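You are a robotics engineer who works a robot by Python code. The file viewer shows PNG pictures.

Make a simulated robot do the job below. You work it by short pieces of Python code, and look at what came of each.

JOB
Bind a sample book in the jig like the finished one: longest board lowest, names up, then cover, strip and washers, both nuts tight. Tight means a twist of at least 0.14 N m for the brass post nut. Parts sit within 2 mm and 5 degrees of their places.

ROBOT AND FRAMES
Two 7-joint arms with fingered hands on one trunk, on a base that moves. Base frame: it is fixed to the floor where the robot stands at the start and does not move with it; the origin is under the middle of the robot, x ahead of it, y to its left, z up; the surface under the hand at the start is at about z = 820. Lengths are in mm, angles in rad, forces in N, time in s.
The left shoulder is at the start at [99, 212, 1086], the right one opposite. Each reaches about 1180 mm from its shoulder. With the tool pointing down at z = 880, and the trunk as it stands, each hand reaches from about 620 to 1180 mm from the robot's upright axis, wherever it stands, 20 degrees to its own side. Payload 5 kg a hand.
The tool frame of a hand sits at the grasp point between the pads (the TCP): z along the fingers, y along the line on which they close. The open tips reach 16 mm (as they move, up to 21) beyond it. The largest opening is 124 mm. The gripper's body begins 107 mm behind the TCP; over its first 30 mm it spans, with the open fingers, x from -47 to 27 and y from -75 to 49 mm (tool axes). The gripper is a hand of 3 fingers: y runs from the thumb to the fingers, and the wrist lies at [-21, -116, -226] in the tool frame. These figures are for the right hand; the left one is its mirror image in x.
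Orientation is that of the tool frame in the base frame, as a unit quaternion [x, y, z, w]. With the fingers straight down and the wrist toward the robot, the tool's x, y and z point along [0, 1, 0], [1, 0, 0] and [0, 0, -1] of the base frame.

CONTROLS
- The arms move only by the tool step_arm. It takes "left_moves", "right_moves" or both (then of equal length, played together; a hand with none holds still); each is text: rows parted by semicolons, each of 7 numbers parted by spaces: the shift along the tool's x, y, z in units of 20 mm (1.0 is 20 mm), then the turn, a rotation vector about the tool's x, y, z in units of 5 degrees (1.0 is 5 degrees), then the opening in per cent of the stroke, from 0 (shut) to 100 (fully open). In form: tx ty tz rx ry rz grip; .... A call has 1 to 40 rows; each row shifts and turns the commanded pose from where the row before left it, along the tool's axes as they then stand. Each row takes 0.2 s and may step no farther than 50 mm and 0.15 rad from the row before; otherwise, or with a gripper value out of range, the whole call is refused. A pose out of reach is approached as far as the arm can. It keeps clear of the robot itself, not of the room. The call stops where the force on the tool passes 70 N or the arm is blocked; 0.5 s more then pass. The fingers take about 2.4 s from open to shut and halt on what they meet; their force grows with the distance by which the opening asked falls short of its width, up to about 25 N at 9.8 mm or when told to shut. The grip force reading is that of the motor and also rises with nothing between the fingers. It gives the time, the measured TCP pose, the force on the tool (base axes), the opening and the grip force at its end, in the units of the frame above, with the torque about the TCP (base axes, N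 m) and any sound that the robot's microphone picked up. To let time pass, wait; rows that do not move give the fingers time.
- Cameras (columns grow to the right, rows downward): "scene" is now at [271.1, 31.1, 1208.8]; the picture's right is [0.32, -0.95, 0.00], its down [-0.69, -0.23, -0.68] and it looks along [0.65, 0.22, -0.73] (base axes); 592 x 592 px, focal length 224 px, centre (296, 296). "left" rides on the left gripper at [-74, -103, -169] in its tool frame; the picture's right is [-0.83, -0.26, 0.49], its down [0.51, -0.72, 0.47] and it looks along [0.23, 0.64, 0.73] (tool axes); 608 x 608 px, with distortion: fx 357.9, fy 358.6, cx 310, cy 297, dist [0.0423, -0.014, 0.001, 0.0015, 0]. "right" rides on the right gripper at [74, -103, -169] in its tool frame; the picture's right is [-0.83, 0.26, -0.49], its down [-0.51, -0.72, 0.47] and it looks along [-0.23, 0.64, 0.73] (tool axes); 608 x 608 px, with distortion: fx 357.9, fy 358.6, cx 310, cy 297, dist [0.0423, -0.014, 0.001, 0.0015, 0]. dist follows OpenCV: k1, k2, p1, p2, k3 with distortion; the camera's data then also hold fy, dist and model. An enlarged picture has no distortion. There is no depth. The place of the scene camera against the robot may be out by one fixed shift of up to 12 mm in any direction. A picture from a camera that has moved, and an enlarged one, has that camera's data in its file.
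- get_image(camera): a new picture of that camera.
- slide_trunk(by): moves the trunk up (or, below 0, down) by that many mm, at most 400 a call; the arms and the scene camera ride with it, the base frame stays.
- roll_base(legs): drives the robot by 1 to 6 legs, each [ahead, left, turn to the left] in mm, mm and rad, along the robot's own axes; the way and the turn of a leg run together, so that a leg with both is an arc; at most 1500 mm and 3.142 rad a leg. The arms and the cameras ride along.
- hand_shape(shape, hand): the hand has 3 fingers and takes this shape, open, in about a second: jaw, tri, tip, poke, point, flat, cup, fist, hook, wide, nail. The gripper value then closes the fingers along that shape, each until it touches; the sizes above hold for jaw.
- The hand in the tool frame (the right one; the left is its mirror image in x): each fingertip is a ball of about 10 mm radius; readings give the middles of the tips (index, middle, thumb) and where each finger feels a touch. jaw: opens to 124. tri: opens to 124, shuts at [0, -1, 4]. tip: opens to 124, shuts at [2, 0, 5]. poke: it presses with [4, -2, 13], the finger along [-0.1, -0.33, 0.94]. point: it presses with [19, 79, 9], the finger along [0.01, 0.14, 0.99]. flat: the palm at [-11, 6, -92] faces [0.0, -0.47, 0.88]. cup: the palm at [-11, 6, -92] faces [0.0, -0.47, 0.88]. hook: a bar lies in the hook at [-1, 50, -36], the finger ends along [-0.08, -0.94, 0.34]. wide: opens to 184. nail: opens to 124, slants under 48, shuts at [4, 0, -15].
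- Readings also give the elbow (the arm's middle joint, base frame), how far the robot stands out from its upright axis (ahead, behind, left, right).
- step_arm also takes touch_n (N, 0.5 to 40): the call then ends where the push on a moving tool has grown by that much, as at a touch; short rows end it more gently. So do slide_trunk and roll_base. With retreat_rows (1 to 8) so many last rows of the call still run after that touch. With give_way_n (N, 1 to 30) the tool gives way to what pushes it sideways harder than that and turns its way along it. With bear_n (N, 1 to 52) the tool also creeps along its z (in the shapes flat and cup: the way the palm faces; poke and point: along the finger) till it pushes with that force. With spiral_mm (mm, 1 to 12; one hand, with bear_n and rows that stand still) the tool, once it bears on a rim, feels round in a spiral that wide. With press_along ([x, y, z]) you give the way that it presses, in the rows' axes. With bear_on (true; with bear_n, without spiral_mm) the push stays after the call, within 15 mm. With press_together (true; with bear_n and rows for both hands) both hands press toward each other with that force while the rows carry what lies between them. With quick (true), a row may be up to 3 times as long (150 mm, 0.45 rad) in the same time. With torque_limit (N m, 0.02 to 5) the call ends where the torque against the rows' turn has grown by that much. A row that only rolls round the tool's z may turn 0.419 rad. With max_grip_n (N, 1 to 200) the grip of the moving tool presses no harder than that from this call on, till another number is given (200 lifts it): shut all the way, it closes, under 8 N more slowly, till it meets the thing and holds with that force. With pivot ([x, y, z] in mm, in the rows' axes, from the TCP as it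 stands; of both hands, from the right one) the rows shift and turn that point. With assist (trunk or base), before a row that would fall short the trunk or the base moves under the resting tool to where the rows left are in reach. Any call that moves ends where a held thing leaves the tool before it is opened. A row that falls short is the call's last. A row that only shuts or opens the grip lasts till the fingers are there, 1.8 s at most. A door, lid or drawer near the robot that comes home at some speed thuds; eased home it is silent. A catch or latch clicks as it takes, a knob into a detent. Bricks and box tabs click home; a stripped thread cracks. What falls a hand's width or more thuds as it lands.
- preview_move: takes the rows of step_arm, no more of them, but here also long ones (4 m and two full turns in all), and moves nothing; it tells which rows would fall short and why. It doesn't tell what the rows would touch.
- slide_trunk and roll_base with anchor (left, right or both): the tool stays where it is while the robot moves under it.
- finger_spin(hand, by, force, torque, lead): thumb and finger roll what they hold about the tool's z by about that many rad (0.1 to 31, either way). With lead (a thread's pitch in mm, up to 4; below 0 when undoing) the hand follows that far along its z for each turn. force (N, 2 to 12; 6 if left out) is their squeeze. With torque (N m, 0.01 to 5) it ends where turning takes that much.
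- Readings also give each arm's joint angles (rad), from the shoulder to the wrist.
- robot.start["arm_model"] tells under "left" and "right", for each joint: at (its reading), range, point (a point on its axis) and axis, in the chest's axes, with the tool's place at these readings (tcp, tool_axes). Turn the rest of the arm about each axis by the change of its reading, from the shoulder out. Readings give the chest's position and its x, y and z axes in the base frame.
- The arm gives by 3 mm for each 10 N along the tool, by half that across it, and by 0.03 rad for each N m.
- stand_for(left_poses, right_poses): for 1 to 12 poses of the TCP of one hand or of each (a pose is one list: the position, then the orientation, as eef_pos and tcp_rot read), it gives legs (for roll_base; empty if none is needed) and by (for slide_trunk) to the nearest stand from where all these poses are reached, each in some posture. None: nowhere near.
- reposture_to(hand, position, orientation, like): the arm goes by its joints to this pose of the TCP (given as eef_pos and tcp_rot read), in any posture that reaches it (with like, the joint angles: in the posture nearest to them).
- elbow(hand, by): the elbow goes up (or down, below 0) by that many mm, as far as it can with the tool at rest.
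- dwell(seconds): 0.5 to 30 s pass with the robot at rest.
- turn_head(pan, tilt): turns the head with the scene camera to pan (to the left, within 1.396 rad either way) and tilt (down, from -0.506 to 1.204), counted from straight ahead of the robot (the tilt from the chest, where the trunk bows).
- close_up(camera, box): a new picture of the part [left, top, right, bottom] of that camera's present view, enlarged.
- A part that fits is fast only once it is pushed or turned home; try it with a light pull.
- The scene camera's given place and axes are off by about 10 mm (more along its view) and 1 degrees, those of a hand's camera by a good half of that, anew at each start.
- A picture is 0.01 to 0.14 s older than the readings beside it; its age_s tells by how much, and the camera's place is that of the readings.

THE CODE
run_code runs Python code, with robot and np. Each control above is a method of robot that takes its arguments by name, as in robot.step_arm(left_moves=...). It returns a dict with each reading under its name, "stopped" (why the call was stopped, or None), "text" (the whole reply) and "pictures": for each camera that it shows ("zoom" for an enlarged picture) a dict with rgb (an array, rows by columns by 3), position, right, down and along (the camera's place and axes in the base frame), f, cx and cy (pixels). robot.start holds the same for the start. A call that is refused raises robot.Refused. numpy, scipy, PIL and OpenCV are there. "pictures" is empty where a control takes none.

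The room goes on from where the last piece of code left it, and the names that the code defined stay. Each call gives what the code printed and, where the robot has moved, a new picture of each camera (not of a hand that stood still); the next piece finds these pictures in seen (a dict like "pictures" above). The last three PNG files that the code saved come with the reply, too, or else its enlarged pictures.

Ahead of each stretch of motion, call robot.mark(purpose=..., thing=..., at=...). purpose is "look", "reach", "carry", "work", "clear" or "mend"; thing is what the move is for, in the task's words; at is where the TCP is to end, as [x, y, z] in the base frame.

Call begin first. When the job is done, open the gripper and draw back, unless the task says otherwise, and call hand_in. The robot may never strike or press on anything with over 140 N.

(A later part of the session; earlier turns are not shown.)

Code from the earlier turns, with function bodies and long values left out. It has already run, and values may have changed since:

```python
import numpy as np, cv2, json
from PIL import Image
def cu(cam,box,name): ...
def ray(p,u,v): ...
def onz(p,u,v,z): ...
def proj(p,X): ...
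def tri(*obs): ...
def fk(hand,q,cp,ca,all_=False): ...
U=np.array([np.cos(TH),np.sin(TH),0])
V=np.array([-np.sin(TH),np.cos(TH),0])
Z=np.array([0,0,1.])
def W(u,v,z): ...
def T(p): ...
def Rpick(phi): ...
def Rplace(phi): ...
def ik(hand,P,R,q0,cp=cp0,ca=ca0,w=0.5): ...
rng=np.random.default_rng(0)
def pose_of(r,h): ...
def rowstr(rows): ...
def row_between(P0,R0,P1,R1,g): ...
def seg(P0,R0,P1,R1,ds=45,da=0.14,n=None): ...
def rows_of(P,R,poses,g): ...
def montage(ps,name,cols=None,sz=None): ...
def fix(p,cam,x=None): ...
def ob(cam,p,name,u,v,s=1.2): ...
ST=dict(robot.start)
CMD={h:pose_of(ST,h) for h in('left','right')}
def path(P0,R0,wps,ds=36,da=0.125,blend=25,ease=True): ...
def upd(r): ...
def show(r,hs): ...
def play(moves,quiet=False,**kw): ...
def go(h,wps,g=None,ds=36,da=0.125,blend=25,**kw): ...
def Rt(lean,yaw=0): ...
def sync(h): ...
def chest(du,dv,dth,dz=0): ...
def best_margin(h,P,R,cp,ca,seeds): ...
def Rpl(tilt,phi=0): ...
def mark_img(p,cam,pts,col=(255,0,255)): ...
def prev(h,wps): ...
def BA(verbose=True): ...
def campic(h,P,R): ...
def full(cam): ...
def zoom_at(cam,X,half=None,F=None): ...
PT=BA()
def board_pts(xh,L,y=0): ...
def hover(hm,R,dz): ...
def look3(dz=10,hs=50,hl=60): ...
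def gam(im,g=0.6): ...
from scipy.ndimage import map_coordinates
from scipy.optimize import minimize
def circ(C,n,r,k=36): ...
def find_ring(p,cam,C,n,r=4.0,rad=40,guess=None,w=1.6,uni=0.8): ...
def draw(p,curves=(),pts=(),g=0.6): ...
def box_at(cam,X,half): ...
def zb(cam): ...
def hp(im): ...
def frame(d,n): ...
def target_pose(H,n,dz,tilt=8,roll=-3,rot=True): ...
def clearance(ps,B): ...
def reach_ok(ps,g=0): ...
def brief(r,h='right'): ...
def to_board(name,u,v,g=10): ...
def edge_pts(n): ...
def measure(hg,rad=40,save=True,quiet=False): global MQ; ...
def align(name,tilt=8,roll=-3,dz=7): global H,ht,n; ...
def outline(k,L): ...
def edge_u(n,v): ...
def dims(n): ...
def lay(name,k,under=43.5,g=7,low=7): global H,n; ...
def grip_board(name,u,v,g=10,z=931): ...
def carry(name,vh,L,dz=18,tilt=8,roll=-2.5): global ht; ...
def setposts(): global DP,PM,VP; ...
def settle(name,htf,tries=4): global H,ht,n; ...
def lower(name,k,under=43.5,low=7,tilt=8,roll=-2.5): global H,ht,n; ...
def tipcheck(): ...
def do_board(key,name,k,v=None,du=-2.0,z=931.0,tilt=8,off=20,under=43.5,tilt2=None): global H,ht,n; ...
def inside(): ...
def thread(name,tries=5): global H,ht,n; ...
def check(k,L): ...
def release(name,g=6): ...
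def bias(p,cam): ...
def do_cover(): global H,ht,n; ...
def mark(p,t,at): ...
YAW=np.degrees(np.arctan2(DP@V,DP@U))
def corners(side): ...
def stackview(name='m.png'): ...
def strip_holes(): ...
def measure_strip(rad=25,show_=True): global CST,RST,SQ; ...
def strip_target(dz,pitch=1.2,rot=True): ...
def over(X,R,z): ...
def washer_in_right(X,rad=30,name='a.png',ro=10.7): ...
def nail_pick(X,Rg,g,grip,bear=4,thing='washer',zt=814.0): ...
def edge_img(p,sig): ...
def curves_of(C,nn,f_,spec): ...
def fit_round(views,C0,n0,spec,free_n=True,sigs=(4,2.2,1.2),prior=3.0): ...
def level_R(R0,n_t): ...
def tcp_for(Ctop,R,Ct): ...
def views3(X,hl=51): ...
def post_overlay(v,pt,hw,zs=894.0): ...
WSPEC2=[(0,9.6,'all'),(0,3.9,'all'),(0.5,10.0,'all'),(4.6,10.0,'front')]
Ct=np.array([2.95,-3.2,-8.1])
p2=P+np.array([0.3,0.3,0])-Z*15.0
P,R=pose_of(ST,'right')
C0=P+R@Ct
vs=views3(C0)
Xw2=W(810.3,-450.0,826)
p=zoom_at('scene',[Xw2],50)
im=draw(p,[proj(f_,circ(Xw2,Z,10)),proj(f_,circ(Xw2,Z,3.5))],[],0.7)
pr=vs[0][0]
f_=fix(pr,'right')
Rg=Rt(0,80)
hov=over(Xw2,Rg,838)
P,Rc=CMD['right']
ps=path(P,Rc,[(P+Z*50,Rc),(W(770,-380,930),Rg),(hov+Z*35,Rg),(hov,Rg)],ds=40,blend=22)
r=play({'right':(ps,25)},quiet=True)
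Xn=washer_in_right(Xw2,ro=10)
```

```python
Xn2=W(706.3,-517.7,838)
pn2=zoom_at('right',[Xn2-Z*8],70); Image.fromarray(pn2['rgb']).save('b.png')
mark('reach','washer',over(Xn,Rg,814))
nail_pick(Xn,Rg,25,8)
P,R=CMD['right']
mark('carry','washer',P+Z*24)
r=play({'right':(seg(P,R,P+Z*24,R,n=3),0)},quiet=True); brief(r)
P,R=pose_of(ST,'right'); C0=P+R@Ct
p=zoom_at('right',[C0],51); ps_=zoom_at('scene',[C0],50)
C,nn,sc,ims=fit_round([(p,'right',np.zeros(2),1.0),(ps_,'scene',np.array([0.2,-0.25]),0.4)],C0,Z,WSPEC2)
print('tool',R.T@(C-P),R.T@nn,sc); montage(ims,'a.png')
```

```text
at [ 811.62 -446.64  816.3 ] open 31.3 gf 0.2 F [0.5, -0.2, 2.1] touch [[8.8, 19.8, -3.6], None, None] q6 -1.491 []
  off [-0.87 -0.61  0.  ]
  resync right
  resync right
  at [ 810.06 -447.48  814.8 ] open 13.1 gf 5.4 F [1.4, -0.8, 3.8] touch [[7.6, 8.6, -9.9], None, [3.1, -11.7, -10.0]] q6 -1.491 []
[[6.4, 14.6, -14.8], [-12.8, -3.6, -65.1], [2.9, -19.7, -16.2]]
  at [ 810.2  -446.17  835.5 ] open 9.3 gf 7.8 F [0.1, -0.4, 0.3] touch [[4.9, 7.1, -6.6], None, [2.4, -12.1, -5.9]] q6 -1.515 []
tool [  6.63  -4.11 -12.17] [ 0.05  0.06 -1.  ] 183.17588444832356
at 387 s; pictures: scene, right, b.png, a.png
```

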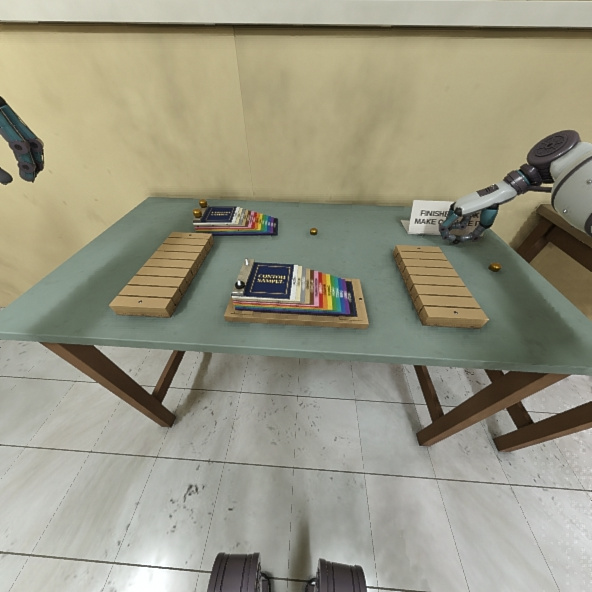

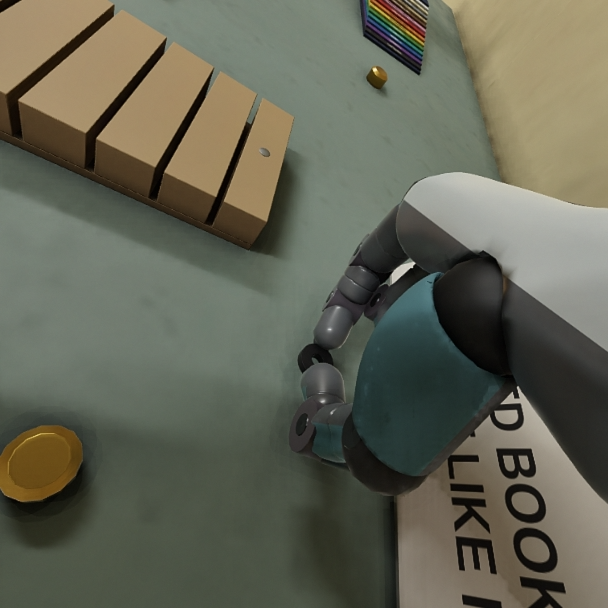

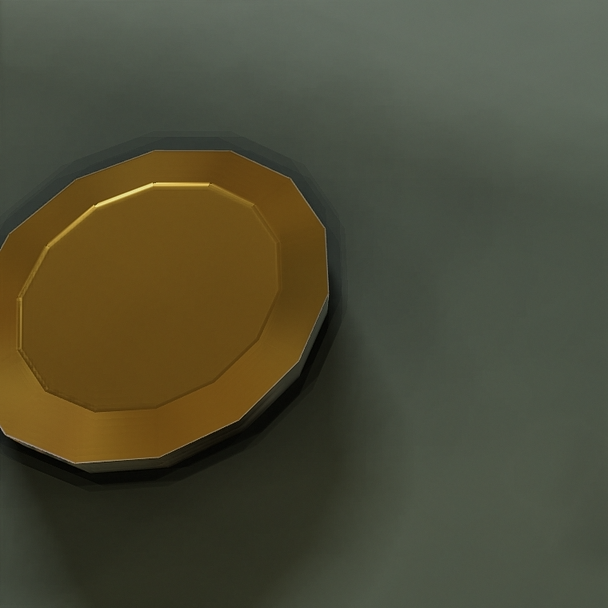

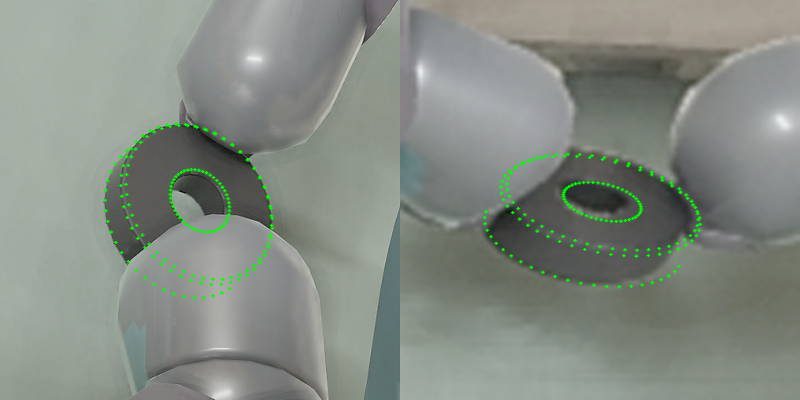

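```python
Ct=np.array([5.5,-2.6,-8.0]); nt=np.array([0.05,0.0,-1.0]); nt/=np.linalg.norm(nt)
R1=level_R(Rt(0,90+YAW),nt); hov=tcp_for(PT['ptF']+Z*(5+12),R1,Ct)
sync('right'); P,R=CMD['right']
ps=path(P,R,[(W(795,-425,900),R),(W(610,50,942),R1),(hov,R1)],ds=38,blend=22)
print([T(p_).round() for p_,_ in ps]); reach_ok(ps)
mark('carry','washer',hov)
r=play({'right':(ps,0)},quiet=True); brief(r); print(T(hov))
P,R=pose_of(ST,'right'); C0=P+R@Ct
vs=views3(C0-Z*10)
C,nn,sc,ims=fit_round(vs[:2],C0,R@nt,WSPEC2)
print('washer top',T(C),'normal',T(nn),sc,'pred',T(C0),'tool',R.T@(C-P),R.T@nn)
montage(ims,'a.png'); montage([post_overlay(vs[0],PT['ptF'],100),post_overlay(vs[1],PT['ptF'],50),post_overlay(vs[2],PT['ptF'],100)],'b.png')
```

```text
[array([ 807., -441.,  851.]), array([ 799., -430.,  884.]), array([ 788., -406.,  902.]), array([ 775., -373.,  905.]), array([ 761., -339.,  908.]), array([ 748., -305.,  911.]), array([ 735., -271.,  914.]), array([ 722., -237.,  917.]), array([ 709., -203.,  920.]), array([ 695., -169.,  923.]), array([ 682., -135.,  926.]), array([ 669., -101.,  929.]), array([656., -68., 932.]), array([643., -34., 935.]), array([629.,   0., 938.]), array([616.,  34., 941.]), array([604.,  68., 937.]), array([593., 101., 928.]), array([586., 122., 923.]), array([583., 132., 920.])]
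  at [581.05 129.96 921.  ] open 9.3 gf 3.5 F [-0.4, -0.1, -0.3] touch [[2.8, 7.0, -6.1], None, [2.8, -11.8, -5.8]] q6 -1.162 []
[582.9  131.58 919.82]
left bias [ 8.46 -6.91] 0.8044353723526001
washer top [578.2  129.09 927.96] normal [-0.04 -0.09  1.  ] 190.93723302270425 pred [575.98 127.32 929.27] tool [ 3.2  -0.85 -6.81] [ 0.09 -0.09 -0.99]
at 391 s; pictures: scene, right, a.png, b.png
```

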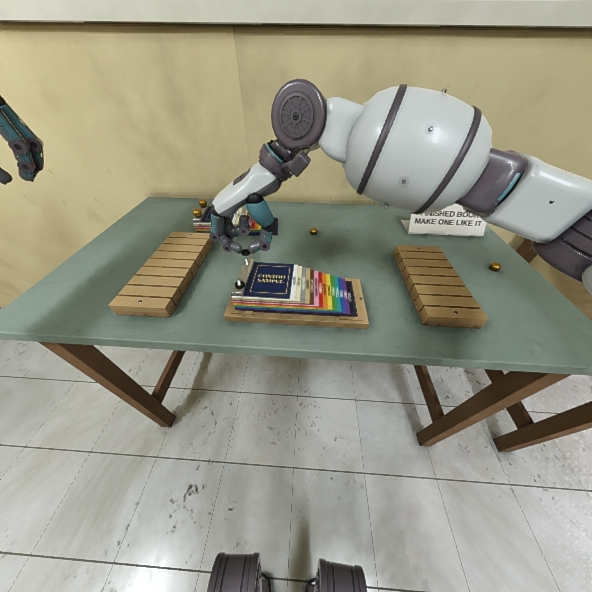

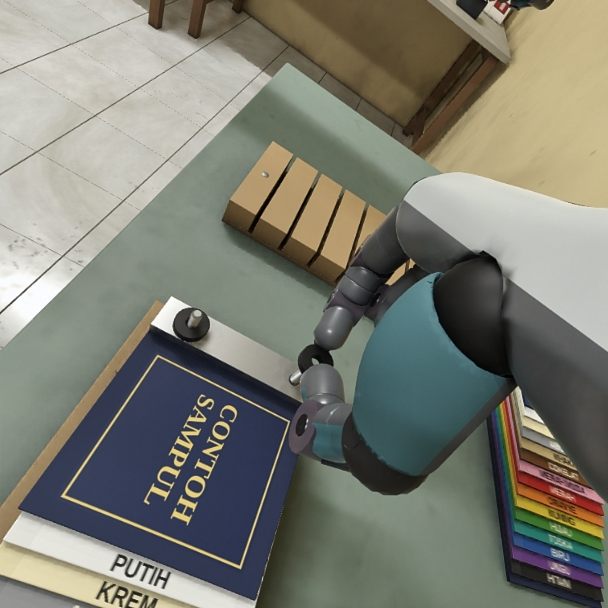

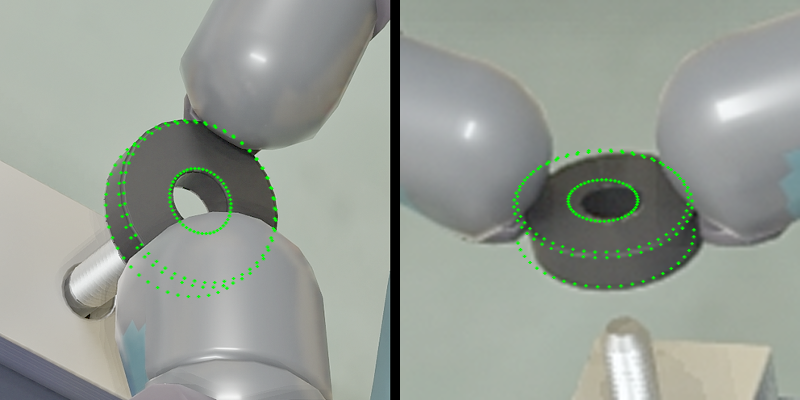

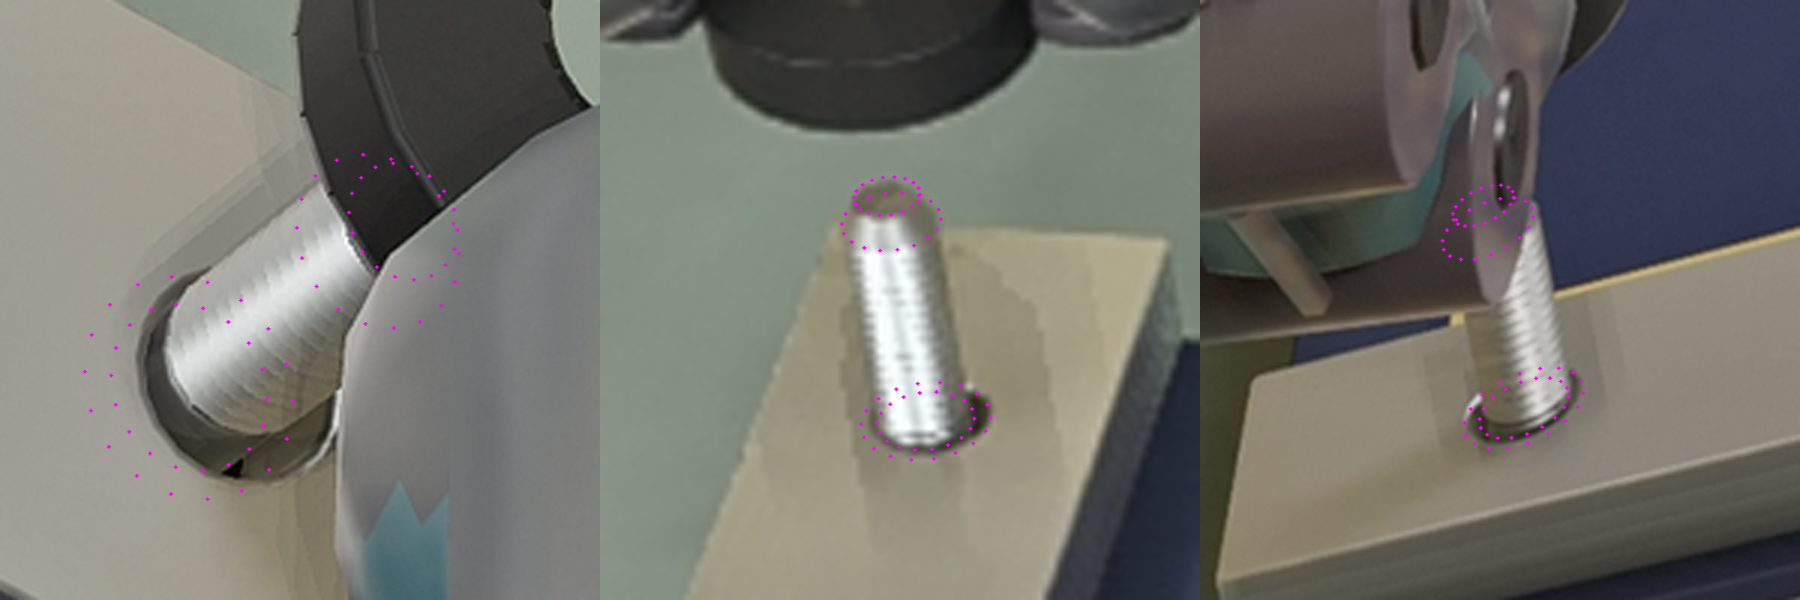

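```python
vr=(vs[0][0],'right',np.array([16.5,-8.0]),1.0)
C,nn,sc,ims=fit_round([vr,vs[1]],C0,R@nt,WSPEC2)
print('washer top',T(C),'normal',T(nn),sc,'pred',T(C0),'tool',R.T@(C-P),R.T@nn)
pN=zoom_at('right',[PT['ptN']-Z*8],51)
montage(ims,'a.png'); montage([post_overlay(vr,PT['ptF'],100),post_overlay((pN,'right',np.array([16.5,-8.0]),1),PT['ptN'],130)],'b.png')
```

```text
washer top [576.71 127.56 928.7 ] normal [-0.02  0.02  1.  ] 208.2272489129374 pred [575.98 127.32 929.27] tool [ 4.75 -2.36 -7.46] [ 0.07  0.02 -1.  ]
at 391 s; pictures: a.png, b.png
```

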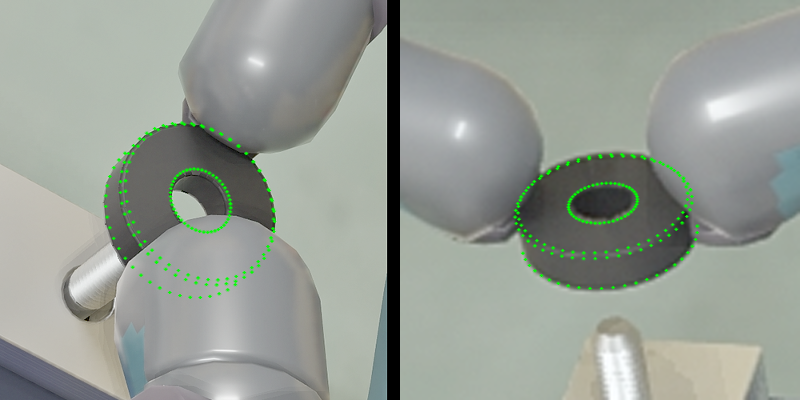

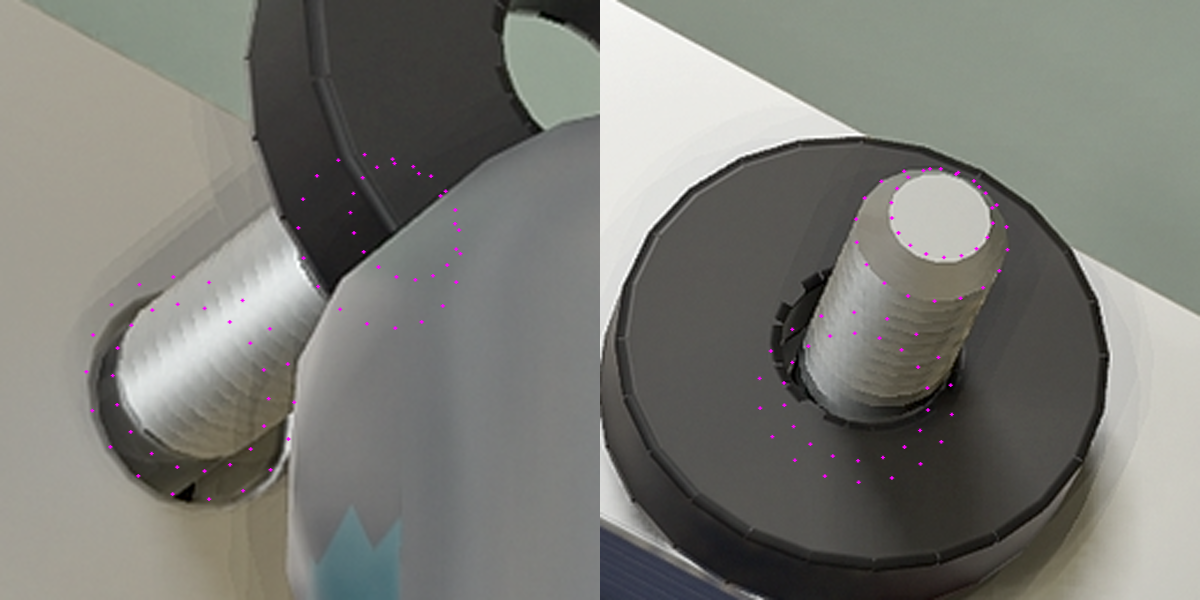

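```python
Ct=R.T@(C-P)
sync('right'); P,Rc=CMD['right']
d=(PT['ptF']-C)*[1,1,0]; print(T(d))
p1=P+d-Z*7; p2=P+d-Z*30
mark('carry','washer',p2)
r=play({'right':(seg(P,Rc,p1,Rc,n=2)+seg(p1,Rc,p2,Rc,n=8),0)},quiet=True,touch_n=3); brief(r)
P,R=pose_of(ST,'right'); C0=P+R@Ct; print('washer top pred',T(C0))
vs=views3(C0); montage([gam(v[0]['rgb'],0.6) for v in vs[:2]],'a.png')
```

```text
[1.11 1.39 0.  ]
right uvz [580.68 130.15 907.9 ] err [-1.48 -1.19 16.9 ] [0.15 0.01 0.22] open 9.3 gf 4.3 F [0.6, 0.2, 0.7] Tq [-0.03, -0.01, -0.01] elbow [ 465.52 -394.21 1052.7 ] q [2.098, 0.468, -1.358, 1.787, 1.744, -1.143, -0.288]
  t 393.1 stopped: stopped in row 6 (right hand): the force on the tool changed by as much as was asked; the commanded pose now lies on the row's line, as far along as the tool got ["right joints allow a turn about the tool's z of: [3.665, -2.793]", "stopped in row 6 (right hand): the force on the tool changed by as much as was asked; the commanded pose now lies on the row's line, as far along as the tool got"]
  resync right
  at [580.68 130.15 907.9 ] open 9.3 gf 4.3 F [0.6, 0.2, 0.7] touch [[1.8, 6.9, -6.3], None, [2.5, -12.6, -6.3]] q6 -1.143 []
washer top pred [576.34 127.73 915.59]
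left bias [ 9.06 -7.54] 0.8054173588752747
at 393 s; pictures: scene, right, a.png
```

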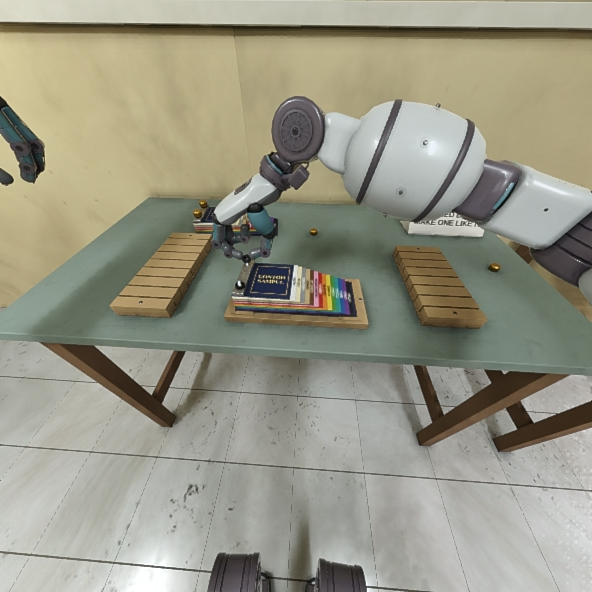

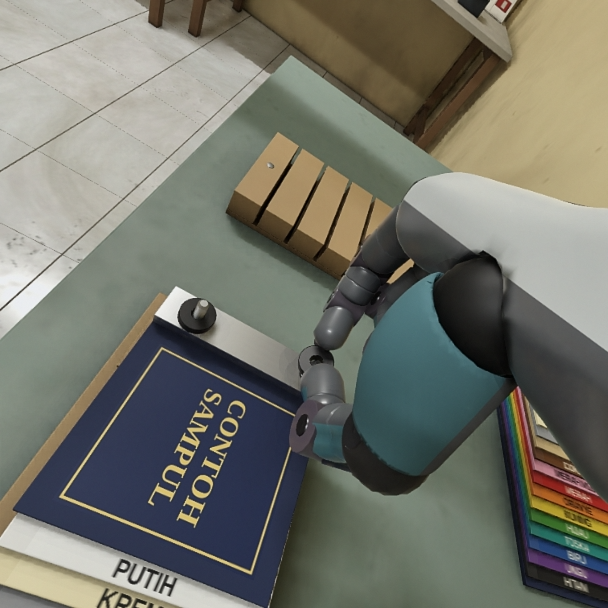

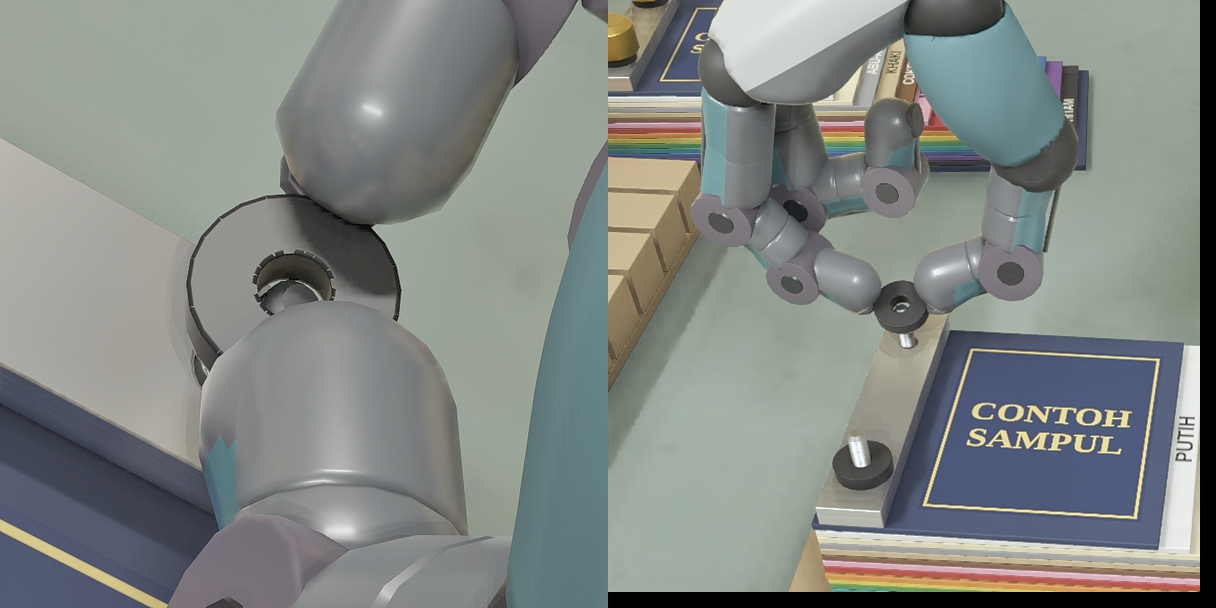

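```python
def right_bias(pt):
    p=zoom_at('right',[pt-Z*4],51); c,s,E=find_ring(p,'right',pt,Z,r=2.0,rad=40,uni=0.5)
    b=np.array(c)-proj(fix(p,'right'),pt)[0]; return b,p
bR,pN=right_bias(PT['ptN']); print(bR)
vr=(vs[0][0],'right',bR*vs[0][0]['f']/pN['f'],1.0)
n0=Z-0.35*U; n0/=np.linalg.norm(n0)
C,nn,sc,ims=fit_round([vr,vs[1]],C0-U*1,n0,WSPEC2)
print('washer top',T(C),'bottom',T(C-5*nn),'normal',T(nn),sc,'tool',R.T@(C-P),R.T@nn)
montage(ims,'a.png'); montage([post_overlay(vr,PT['ptF'],120),post_overlay(vs[1],PT['ptF'],50),post_overlay((pN,'right',bR,1),PT['ptN'],130)],'b.png')
```

```text
[  8.07 -18.32]
washer top [575.41 128.45 913.76] bottom [577.68 128.23 909.31] normal [-0.45  0.04  0.89] 227.05487101200288 tool [ 5.58 -1.64 -5.59] [ 0.5   0.05 -0.87]
at 393 s; pictures: a.png, b.png
```

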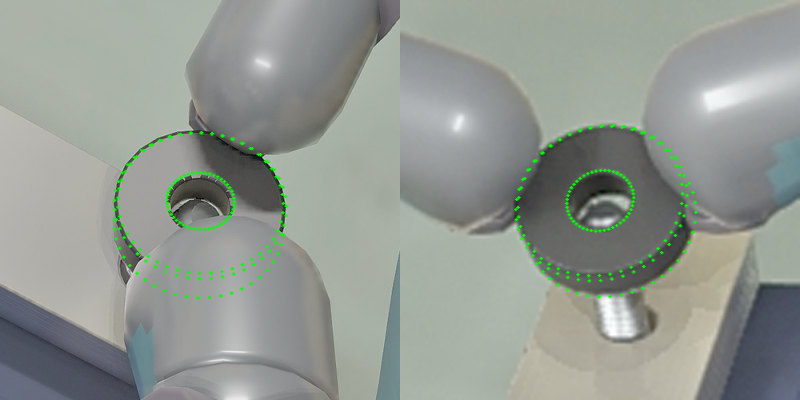

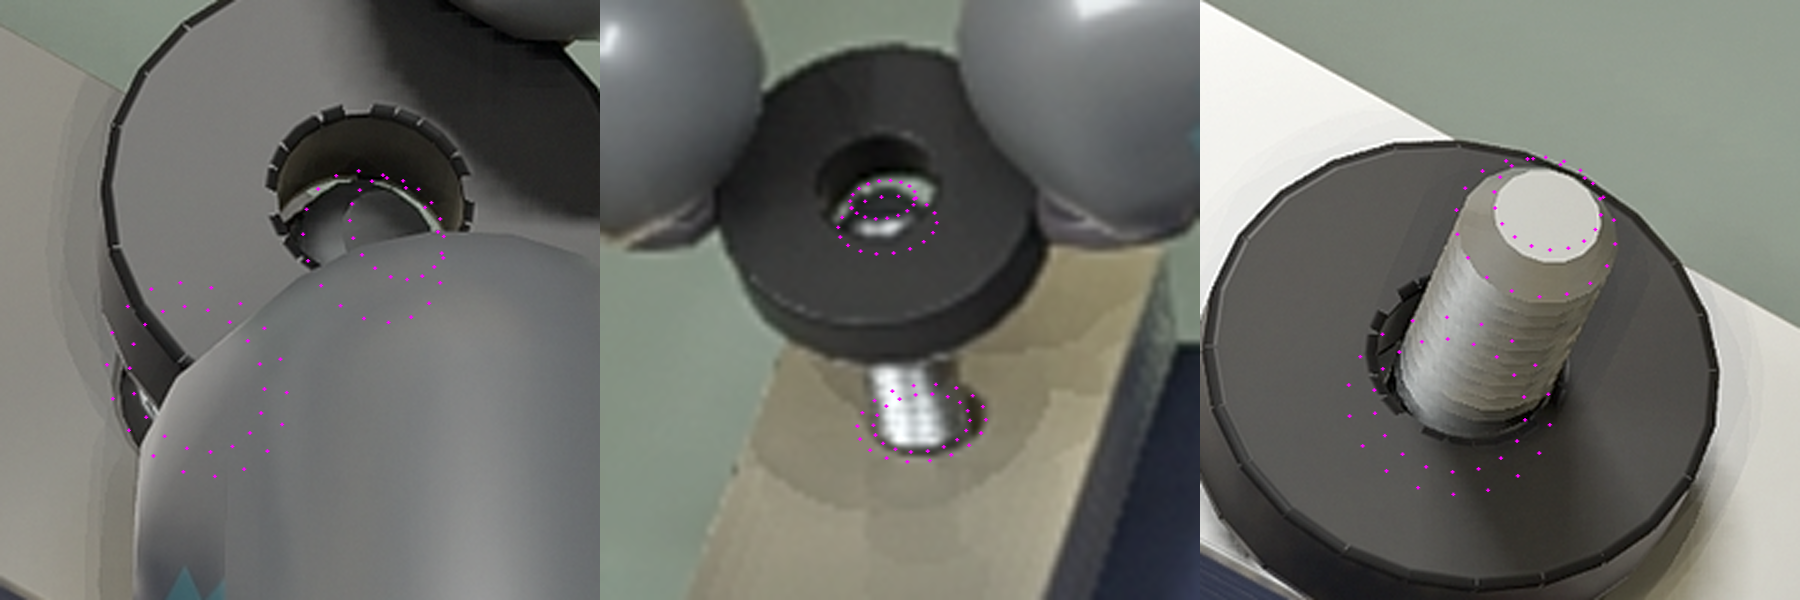

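```python
sync('right'); P,Rc=CMD['right']
p1=P+U*2.3+V*0.7; p2=p1-Z*2.5
mark('mend','washer',p2)
r=play({'right':([(p1,Rc),(p1,Rc),((p1+p2)/2,Rc),(p2,Rc)],0)},quiet=True,touch_n=4); brief(r)
P,R=pose_of(ST,'right'); C0=P+R@np.array([5.2,-2,-6.5]); print('washer top pred',T(C0))
vs=views3(C0); bR,pN=right_bias(PT['ptN']); vr=(vs[0][0],'right',bR*vs[0][0]['f']/pN['f'],1.0)
n0=Z-0.2*U; n0/=np.linalg.norm(n0)
C,nn,sc,ims=fit_round([vr,vs[1]],C0,n0,WSPEC2)
print('washer top',T(C),'bottom',T(C-5*nn),'normal',T(nn),sc,'tool',R.T@(C-P),R.T@nn)
montage(ims,'a.png')
```

```text
at [584.14 131.12 906.3 ] open 9.2 gf 3.8 F [-0.3, 0.2, 0.3] touch [[5.9, 7.2, -4.9], None, [3.7, -12.6, -6.3]] q6 -1.143 []
washer top pred [579.29 129.06 913.05]
left bias [ 8.39 -6.77] 0.8101711869239807
washer top [577.37 129.93 912.67] bottom [578.13 129.89 907.73] normal [-0.15  0.01  0.99] 222.80282049213932 tool [ 7.09 -1.1  -6.02] [ 0.2   0.01 -0.98]
at 394 s; pictures: scene, a.png
```

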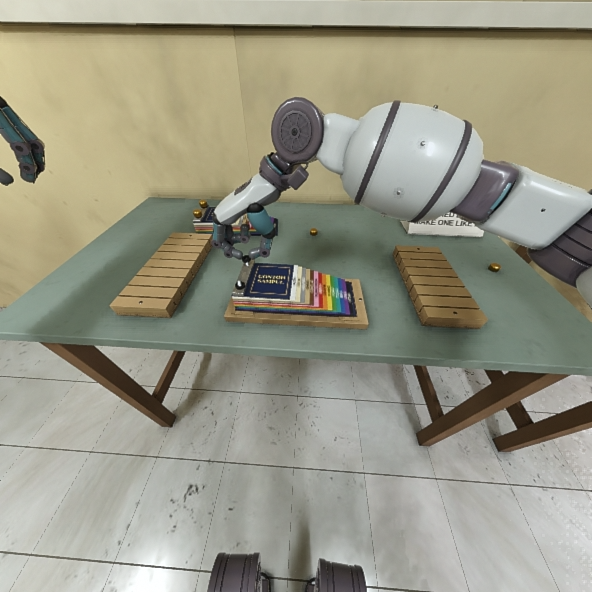

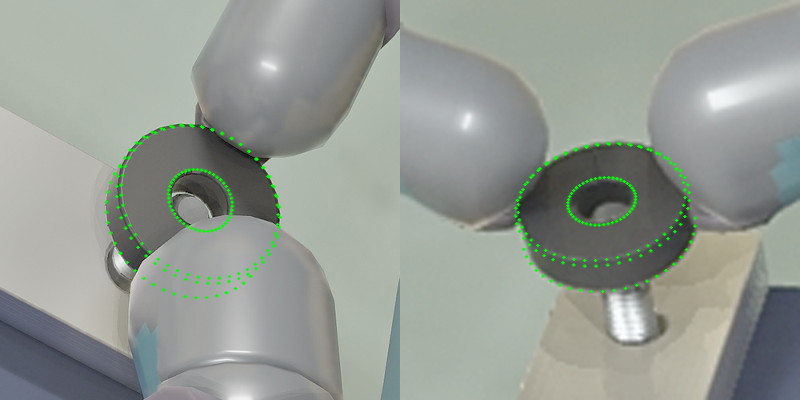

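```python
sync('right'); P,Rc=CMD['right']
p2=P-U*0.6-V*0.6-Z*14.0
mark('carry','washer',p2)
r=play({'right':(seg(P,Rc,p2,Rc,n=5),0)},quiet=True,touch_n=4); brief(r)
P,R=pose_of(ST,'right'); C0=P+R@np.array([7,-1.1,-6.0]); print('washer top pred',T(C0))
vs=views3(C0); montage([gam(v[0]['rgb'],0.6) for v in vs[:2]],'a.png')
```

```text
at [582.97 130.6  891.3 ] open 9.2 gf 3.5 F [0.0, -0.3, 0.8] touch [[6.2, 7.6, -6.2], None, [3.8, -12.1, -6.3]] q6 -1.133 []
washer top pred [576.29 129.41 897.64]
left bias [ 8.58 -6.24] 0.7998924255371094
at 396 s; pictures: scene, right, a.png
```

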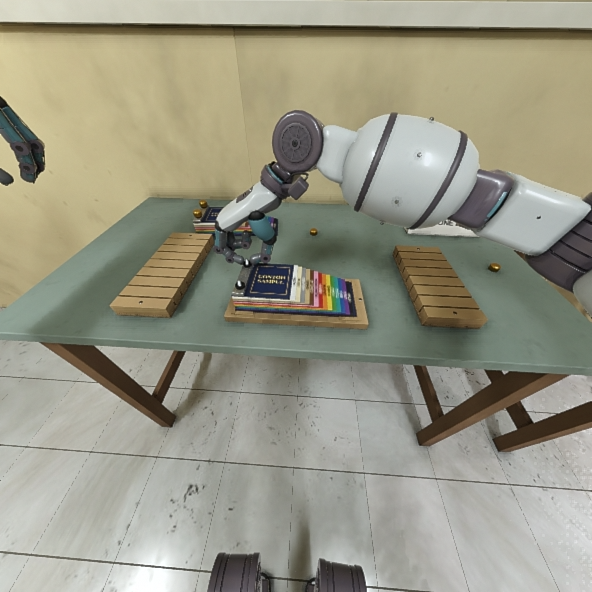

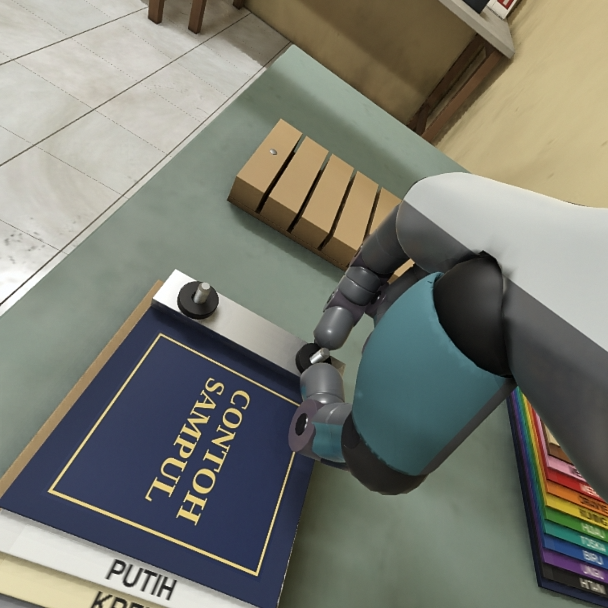

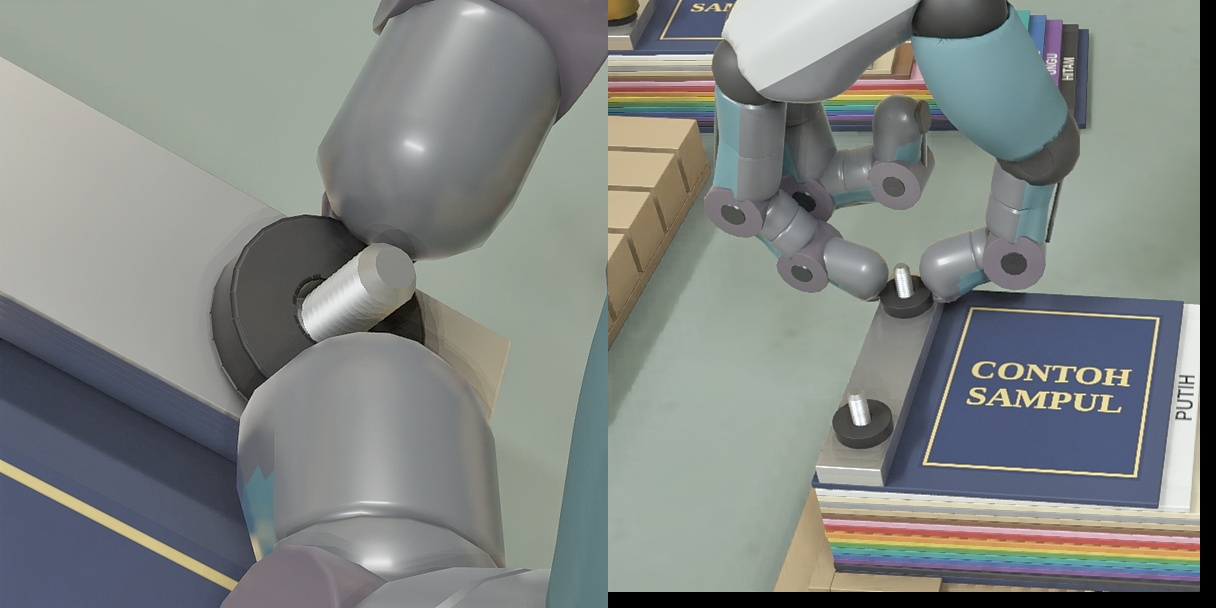

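```python
Xn1=W(851.9,-21.7,838)
s1=zoom_at('scene',[Xn1-Z*8],50); l1=zoom_at('left',[Xn1-Z*8],51); s2=zoom_at('scene',[Xn2-Z*8],50)
p0=zb('left'); bL,q=bias(p0,'left'); bL=bL*l1['f']/p0['f']
def crop(p,cam,X,hw,bs=np.zeros(2),size=500):
    c0=np.round(proj(fix(p,cam),X)[0]+bs).astype(int); pad=cv2.copyMakeBorder(gam(p['rgb'],0.7),400,400,400,400,cv2.BORDER_CONSTANT)
    return cv2.resize(pad[400+c0[1]-hw:400+c0[1]+hw,400+c0[0]-hw:400+c0[0]+hw],(size,size),interpolation=cv2.INTER_CUBIC)
montage([crop(s1,'scene',Xn1-Z*8,45),crop(l1,'left',Xn1-Z*8,70),crop(s2,'scene',Xn2-Z*8,60)],'a.png')
fb=zoom_at('scene',[W(880,340,900)],50); fl=zoom_at('left',[W(830,335,900)],51)
montage([gam(fb['rgb'],0.7),gam(fl['rgb'],0.7)],'b.png')
print(T(onz(fix(s1,'scene'),*proj(fix(s1,'scene'),Xn1)[0],838)))
```

```text
[851.9 -21.7 838. ]
at 396 s; pictures: a.png, b.png
```

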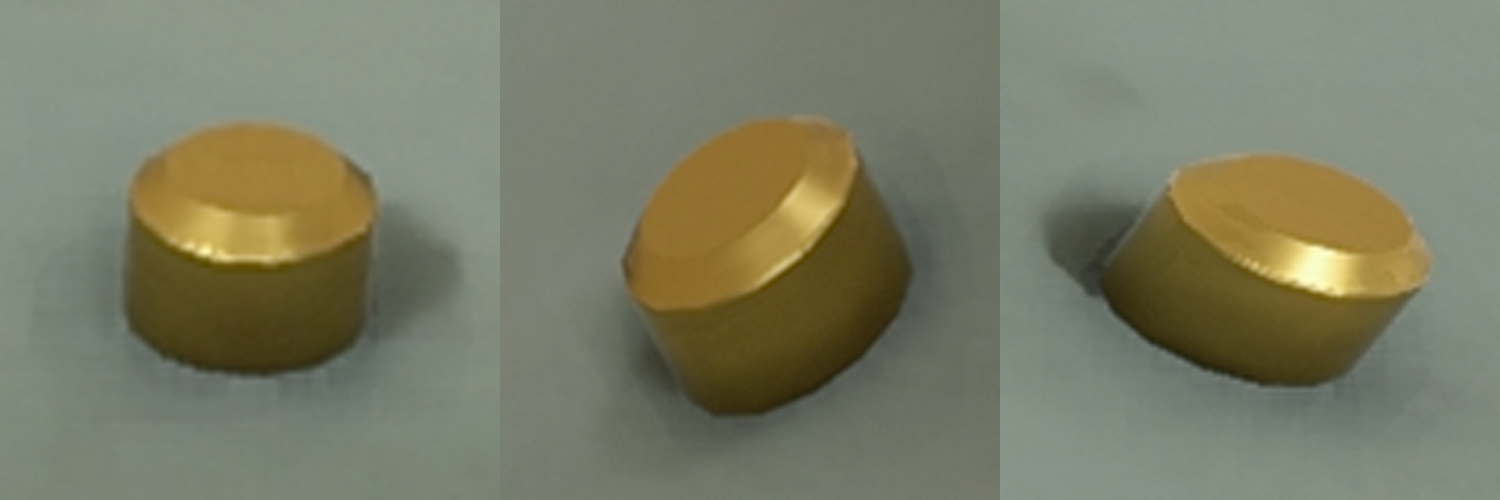

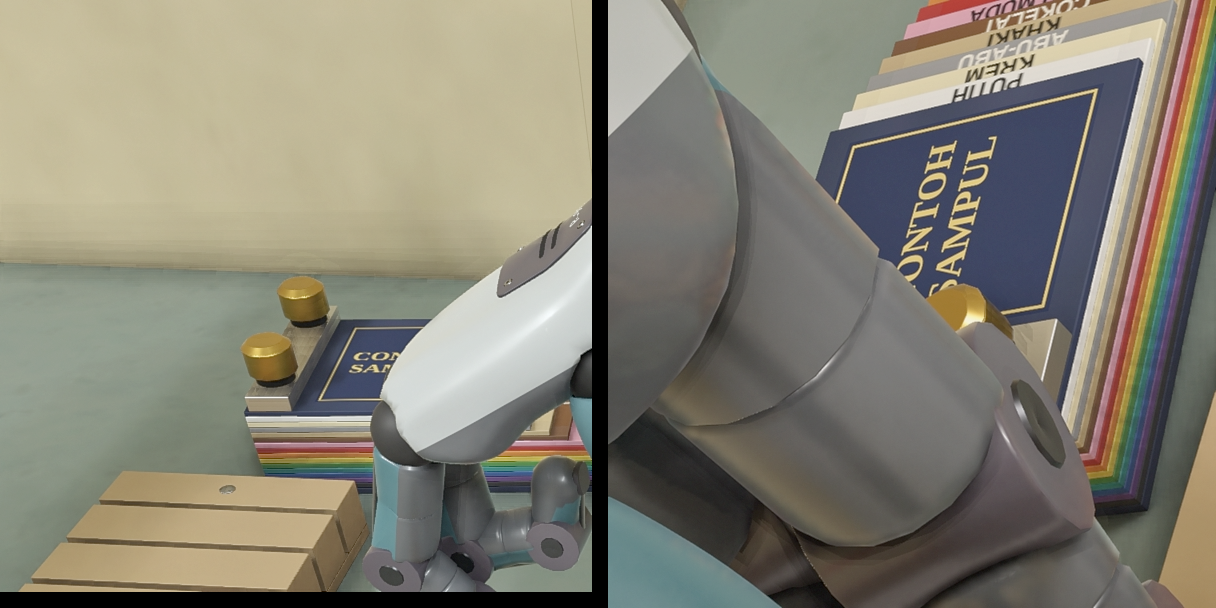

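```python
def nspec(Ro,rt,hc,H): return [(0,rt,'all'),(hc,Ro,'front'),(H,Ro,'front')]
def score_spec(views,C,nn,spec,sg=1.2):
    tot=0
    for p,cam,bs,w in views:
        key=(id(p),sg)
        if key not in EC: EC[key]=(edge_img(p,max(sg*w,0.9)),fix(p,cam))
        (gx,gy),f_=EC[key]
        for E,vis in curves_of(C,nn,f_,spec):
            E=E+bs; t=np.roll(E,-1,0)-np.roll(E,1,0); t/=np.linalg.norm(t,axis=1)[:,None]+1e-9
            g=map_coordinates(gx,[E[:,1],E[:,0]],order=1)*t[:,1]-map_coordinates(gy,[E[:,1],E[:,0]],order=1)*t[:,0]
            tot+=np.tanh(np.abs(g[vis])/0.08).sum()
    return tot
EC={}
vw=[(s1,'scene',np.array([0.2,-0.25]),0.4),(l1,'left',bL,0.6)]
best=None
for k in range(12):
    x=np.r_[Xn1+rng.normal(size=3)*1.5,13,10,3,18]
    for sg in (5,2.5,1.2):
        s_=minimize(lambda x:-score_spec(vw,x[:3],Z,nspec(*x[3:]),sg),x,method='Nelder-Mead',options=dict(initial_simplex=np.r_[[x],x+np.eye(7)*0.2*sg],maxfev=700,xatol=0.02,fatol=0.02)); x=s_.x
    if best is None or s_.fun<best.fun: best=s_
x=best.x; print(T(x[:3]),x[3:],best.fun)
NSPEC=nspec(*x[3:])
C,nn,sc,ims=fit_round(vw,x[:3],Z,NSPEC,free_n=False); print(T(C),sc); montage(ims,'a.png')
```

```text
[855.46 -21.25 833.65] [11.9  12.59  1.   13.45] -141.37710959182928
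[855.46 -21.24 833.66] 141.37185434707865
at 396 s; pictures: a.png
```

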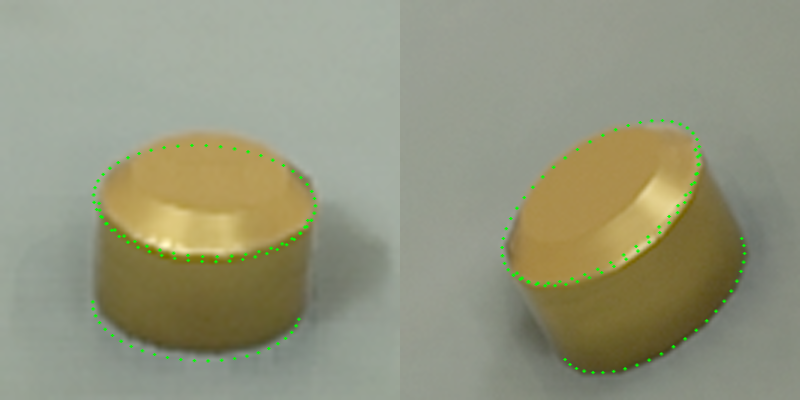

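```python
from scipy.spatial import ConvexHull
def yel(p):
    a=p['rgb'].astype(float)+6; return np.clip(((a[...,0]+a[...,1])/2-a[...,2])/((a[...,0]+a[...,1])/2)*1.0+ (a[...,0]-a[...,1])/a[...,1]*0.8,0,1)
from scipy.ndimage import gaussian_filter
def nut_curves(C,nn,f_,dims):
    Ro,rt,hc,H=dims
    A=np.r_[proj(f_,circ(C,nn,rt,40)),proj(f_,circ(C-nn*hc,nn,Ro,40)),proj(f_,circ(C-nn*H,nn,Ro,40))]
    h=A[ConvexHull(A).vertices]; h=np.r_[h,h[:1]]; s=np.r_[0,np.cumsum(np.linalg.norm(np.diff(h,axis=0),axis=1))]
    t=np.linspace(0,s[-1],80,endpoint=False); Hh=np.c_[np.interp(t,s,h[:,0]),np.interp(t,s,h[:,1])]
    return Hh,curves_of(C,nn,f_,[(hc,Ro,'front'),(0,rt,'front')])
def nut_score(views,C,nn,dims,sg):
    tot=0
    for p,cam,bs,w in views:
        key=(id(p),sg,'y')
        if key not in EC:
            y=yel(p); s=max(sg*w,0.9); EC[key]=(gaussian_filter(y,s,order=(0,1))*s,gaussian_filter(y,s,order=(1,0))*s,edge_img(p,s),fix(p,cam),p)
        yx,yy,(gx,gy),f_,_=EC[key]
        Hh,cs=nut_curves(C,nn,f_,dims); E=Hh+bs
        t=np.roll(E,-1,0)-np.roll(E,1,0); t/=np.linalg.norm(t,axis=1)[:,None]+1e-9
        nrm=np.c_[t[:,1],-t[:,0]]; nrm*=np.sign(((E.mean(0)-E)*nrm).sum())
        g=map_coordinates(yx,[E[:,1],E[:,0]],order=1)*nrm[:,0]+map_coordinates(yy,[E[:,1],E[:,0]],order=1)*nrm[:,1]
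        tot+=np.tanh(g/0.2).sum()*1.5
        for k,(E,vis) in enumerate(cs):
            E=E+bs; t=np.roll(E,-1,0)-np.roll(E,1,0); t/=np.linalg.norm(t,axis=1)[:,None]+1e-9
            g=map_coordinates(gx,[E[:,1],E[:,0]],order=1)*t[:,1]-map_coordinates(gy,[E[:,1],E[:,0]],order=1)*t[:,0]
            tot+=np.tanh(np.abs(g[vis])/0.1).sum()*(0.8 if k==0 else 0.4)
    return tot
def nut_ims(views,C,nn,dims):
    ims=[]
    for p,cam,bs,w in views:
        f_=fix(p,cam); M=C-nn*8; c0=np.round(proj(f_,M)[0]+bs).astype(int); hw=int(27*f_['f']/((C-f_['position'])@f_['along'])); s=500/(2*hw)
        pad=cv2.copyMakeBorder(gam(p['rgb'],0.7),500,500,500,500,cv2.BORDER_CONSTANT)
        im=cv2.resize(pad[500+c0[1]-hw:500+c0[1]+hw,500+c0[0]-hw:500+c0[0]+hw],(500,500),interpolation=cv2.INTER_CUBIC)
        Hh,cs=nut_curves(C,nn,f_,dims)
        for E in [Hh]+[E[v] for E,v in cs]:
            for q in((E+bs-(c0-hw)+0.5)*s-0.5): cv2.circle(im,(int(q[0]*16),int(q[1]*16)),18,(0,0,255),-1,cv2.LINE_AA,4)
        ims.append(im)
    return ims
def fit_nut(views,C0,n0,dims,free_n=True,free_d=False,fixz=False,prior=4.0,tries=4):
    a_=np.cross(n0,V+0.01*U); a_/=np.linalg.norm(a_); b_=np.cross(n0,a_); dims=np.array(dims,float)
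    def get(x):
        nn=n0+(x[3]*a_+x[4]*b_)*0.1*free_n; return C0+x[:3]*[1,1,0 if fixz else 1],nn/np.linalg.norm(nn),dims+(x[5:]*0.5 if free_d else 0)
    N=9 if free_d else 5; best=None
    for k in range(tries):
        x=np.zeros(N)
        if k: x[:3]=rng.normal(size=3)*1.5
        for sg in (6,3,1.5):
            s_=minimize(lambda x:-nut_score(views,*get(x),sg)+0.5*np.sum((x[:3]/prior)**2)+0.05*np.sum(x[3:]**2),x,method='Nelder-Mead',options=dict(initial_simplex=np.r_[[x],x+np.eye(N)*0.2*sg],maxfev=70*N,xatol=0.03,fatol=0.03)); x=s_.x
        if best is None or s_.fun<best.fun: best=s_
    C,nn,d=get(best.x); return C,nn,d,-best.fun,nut_ims(views,C,nn,d)
EC={}
C,nn,d,sc,ims=fit_nut(vw,Xn1,Z,[12.8,9.4,3.5,16.8],free_n=False,free_d=True); print(T(C),d,sc)
Xn1=C; ND=d
C2,nn,d2,sc,ims2=fit_nut([(s2,'scene',np.array([0.2,-0.25]),0.4),(pn2,'right',np.zeros(2),1.0)],Xn2,Z,d,free_n=False,free_d=True); print(T(C2),d2,sc)
montage(ims,'a.png'); montage(ims2,'b.png')
```

```text
[855.53 -21.21 836.42] [12.15  9.06  3.52 15.78] 193.62815361207848
[ 704.58 -518.54  837.99] [12.17  8.76  3.13 15.61] 177.28135672946507
at 396 s; pictures: a.png, b.png
```

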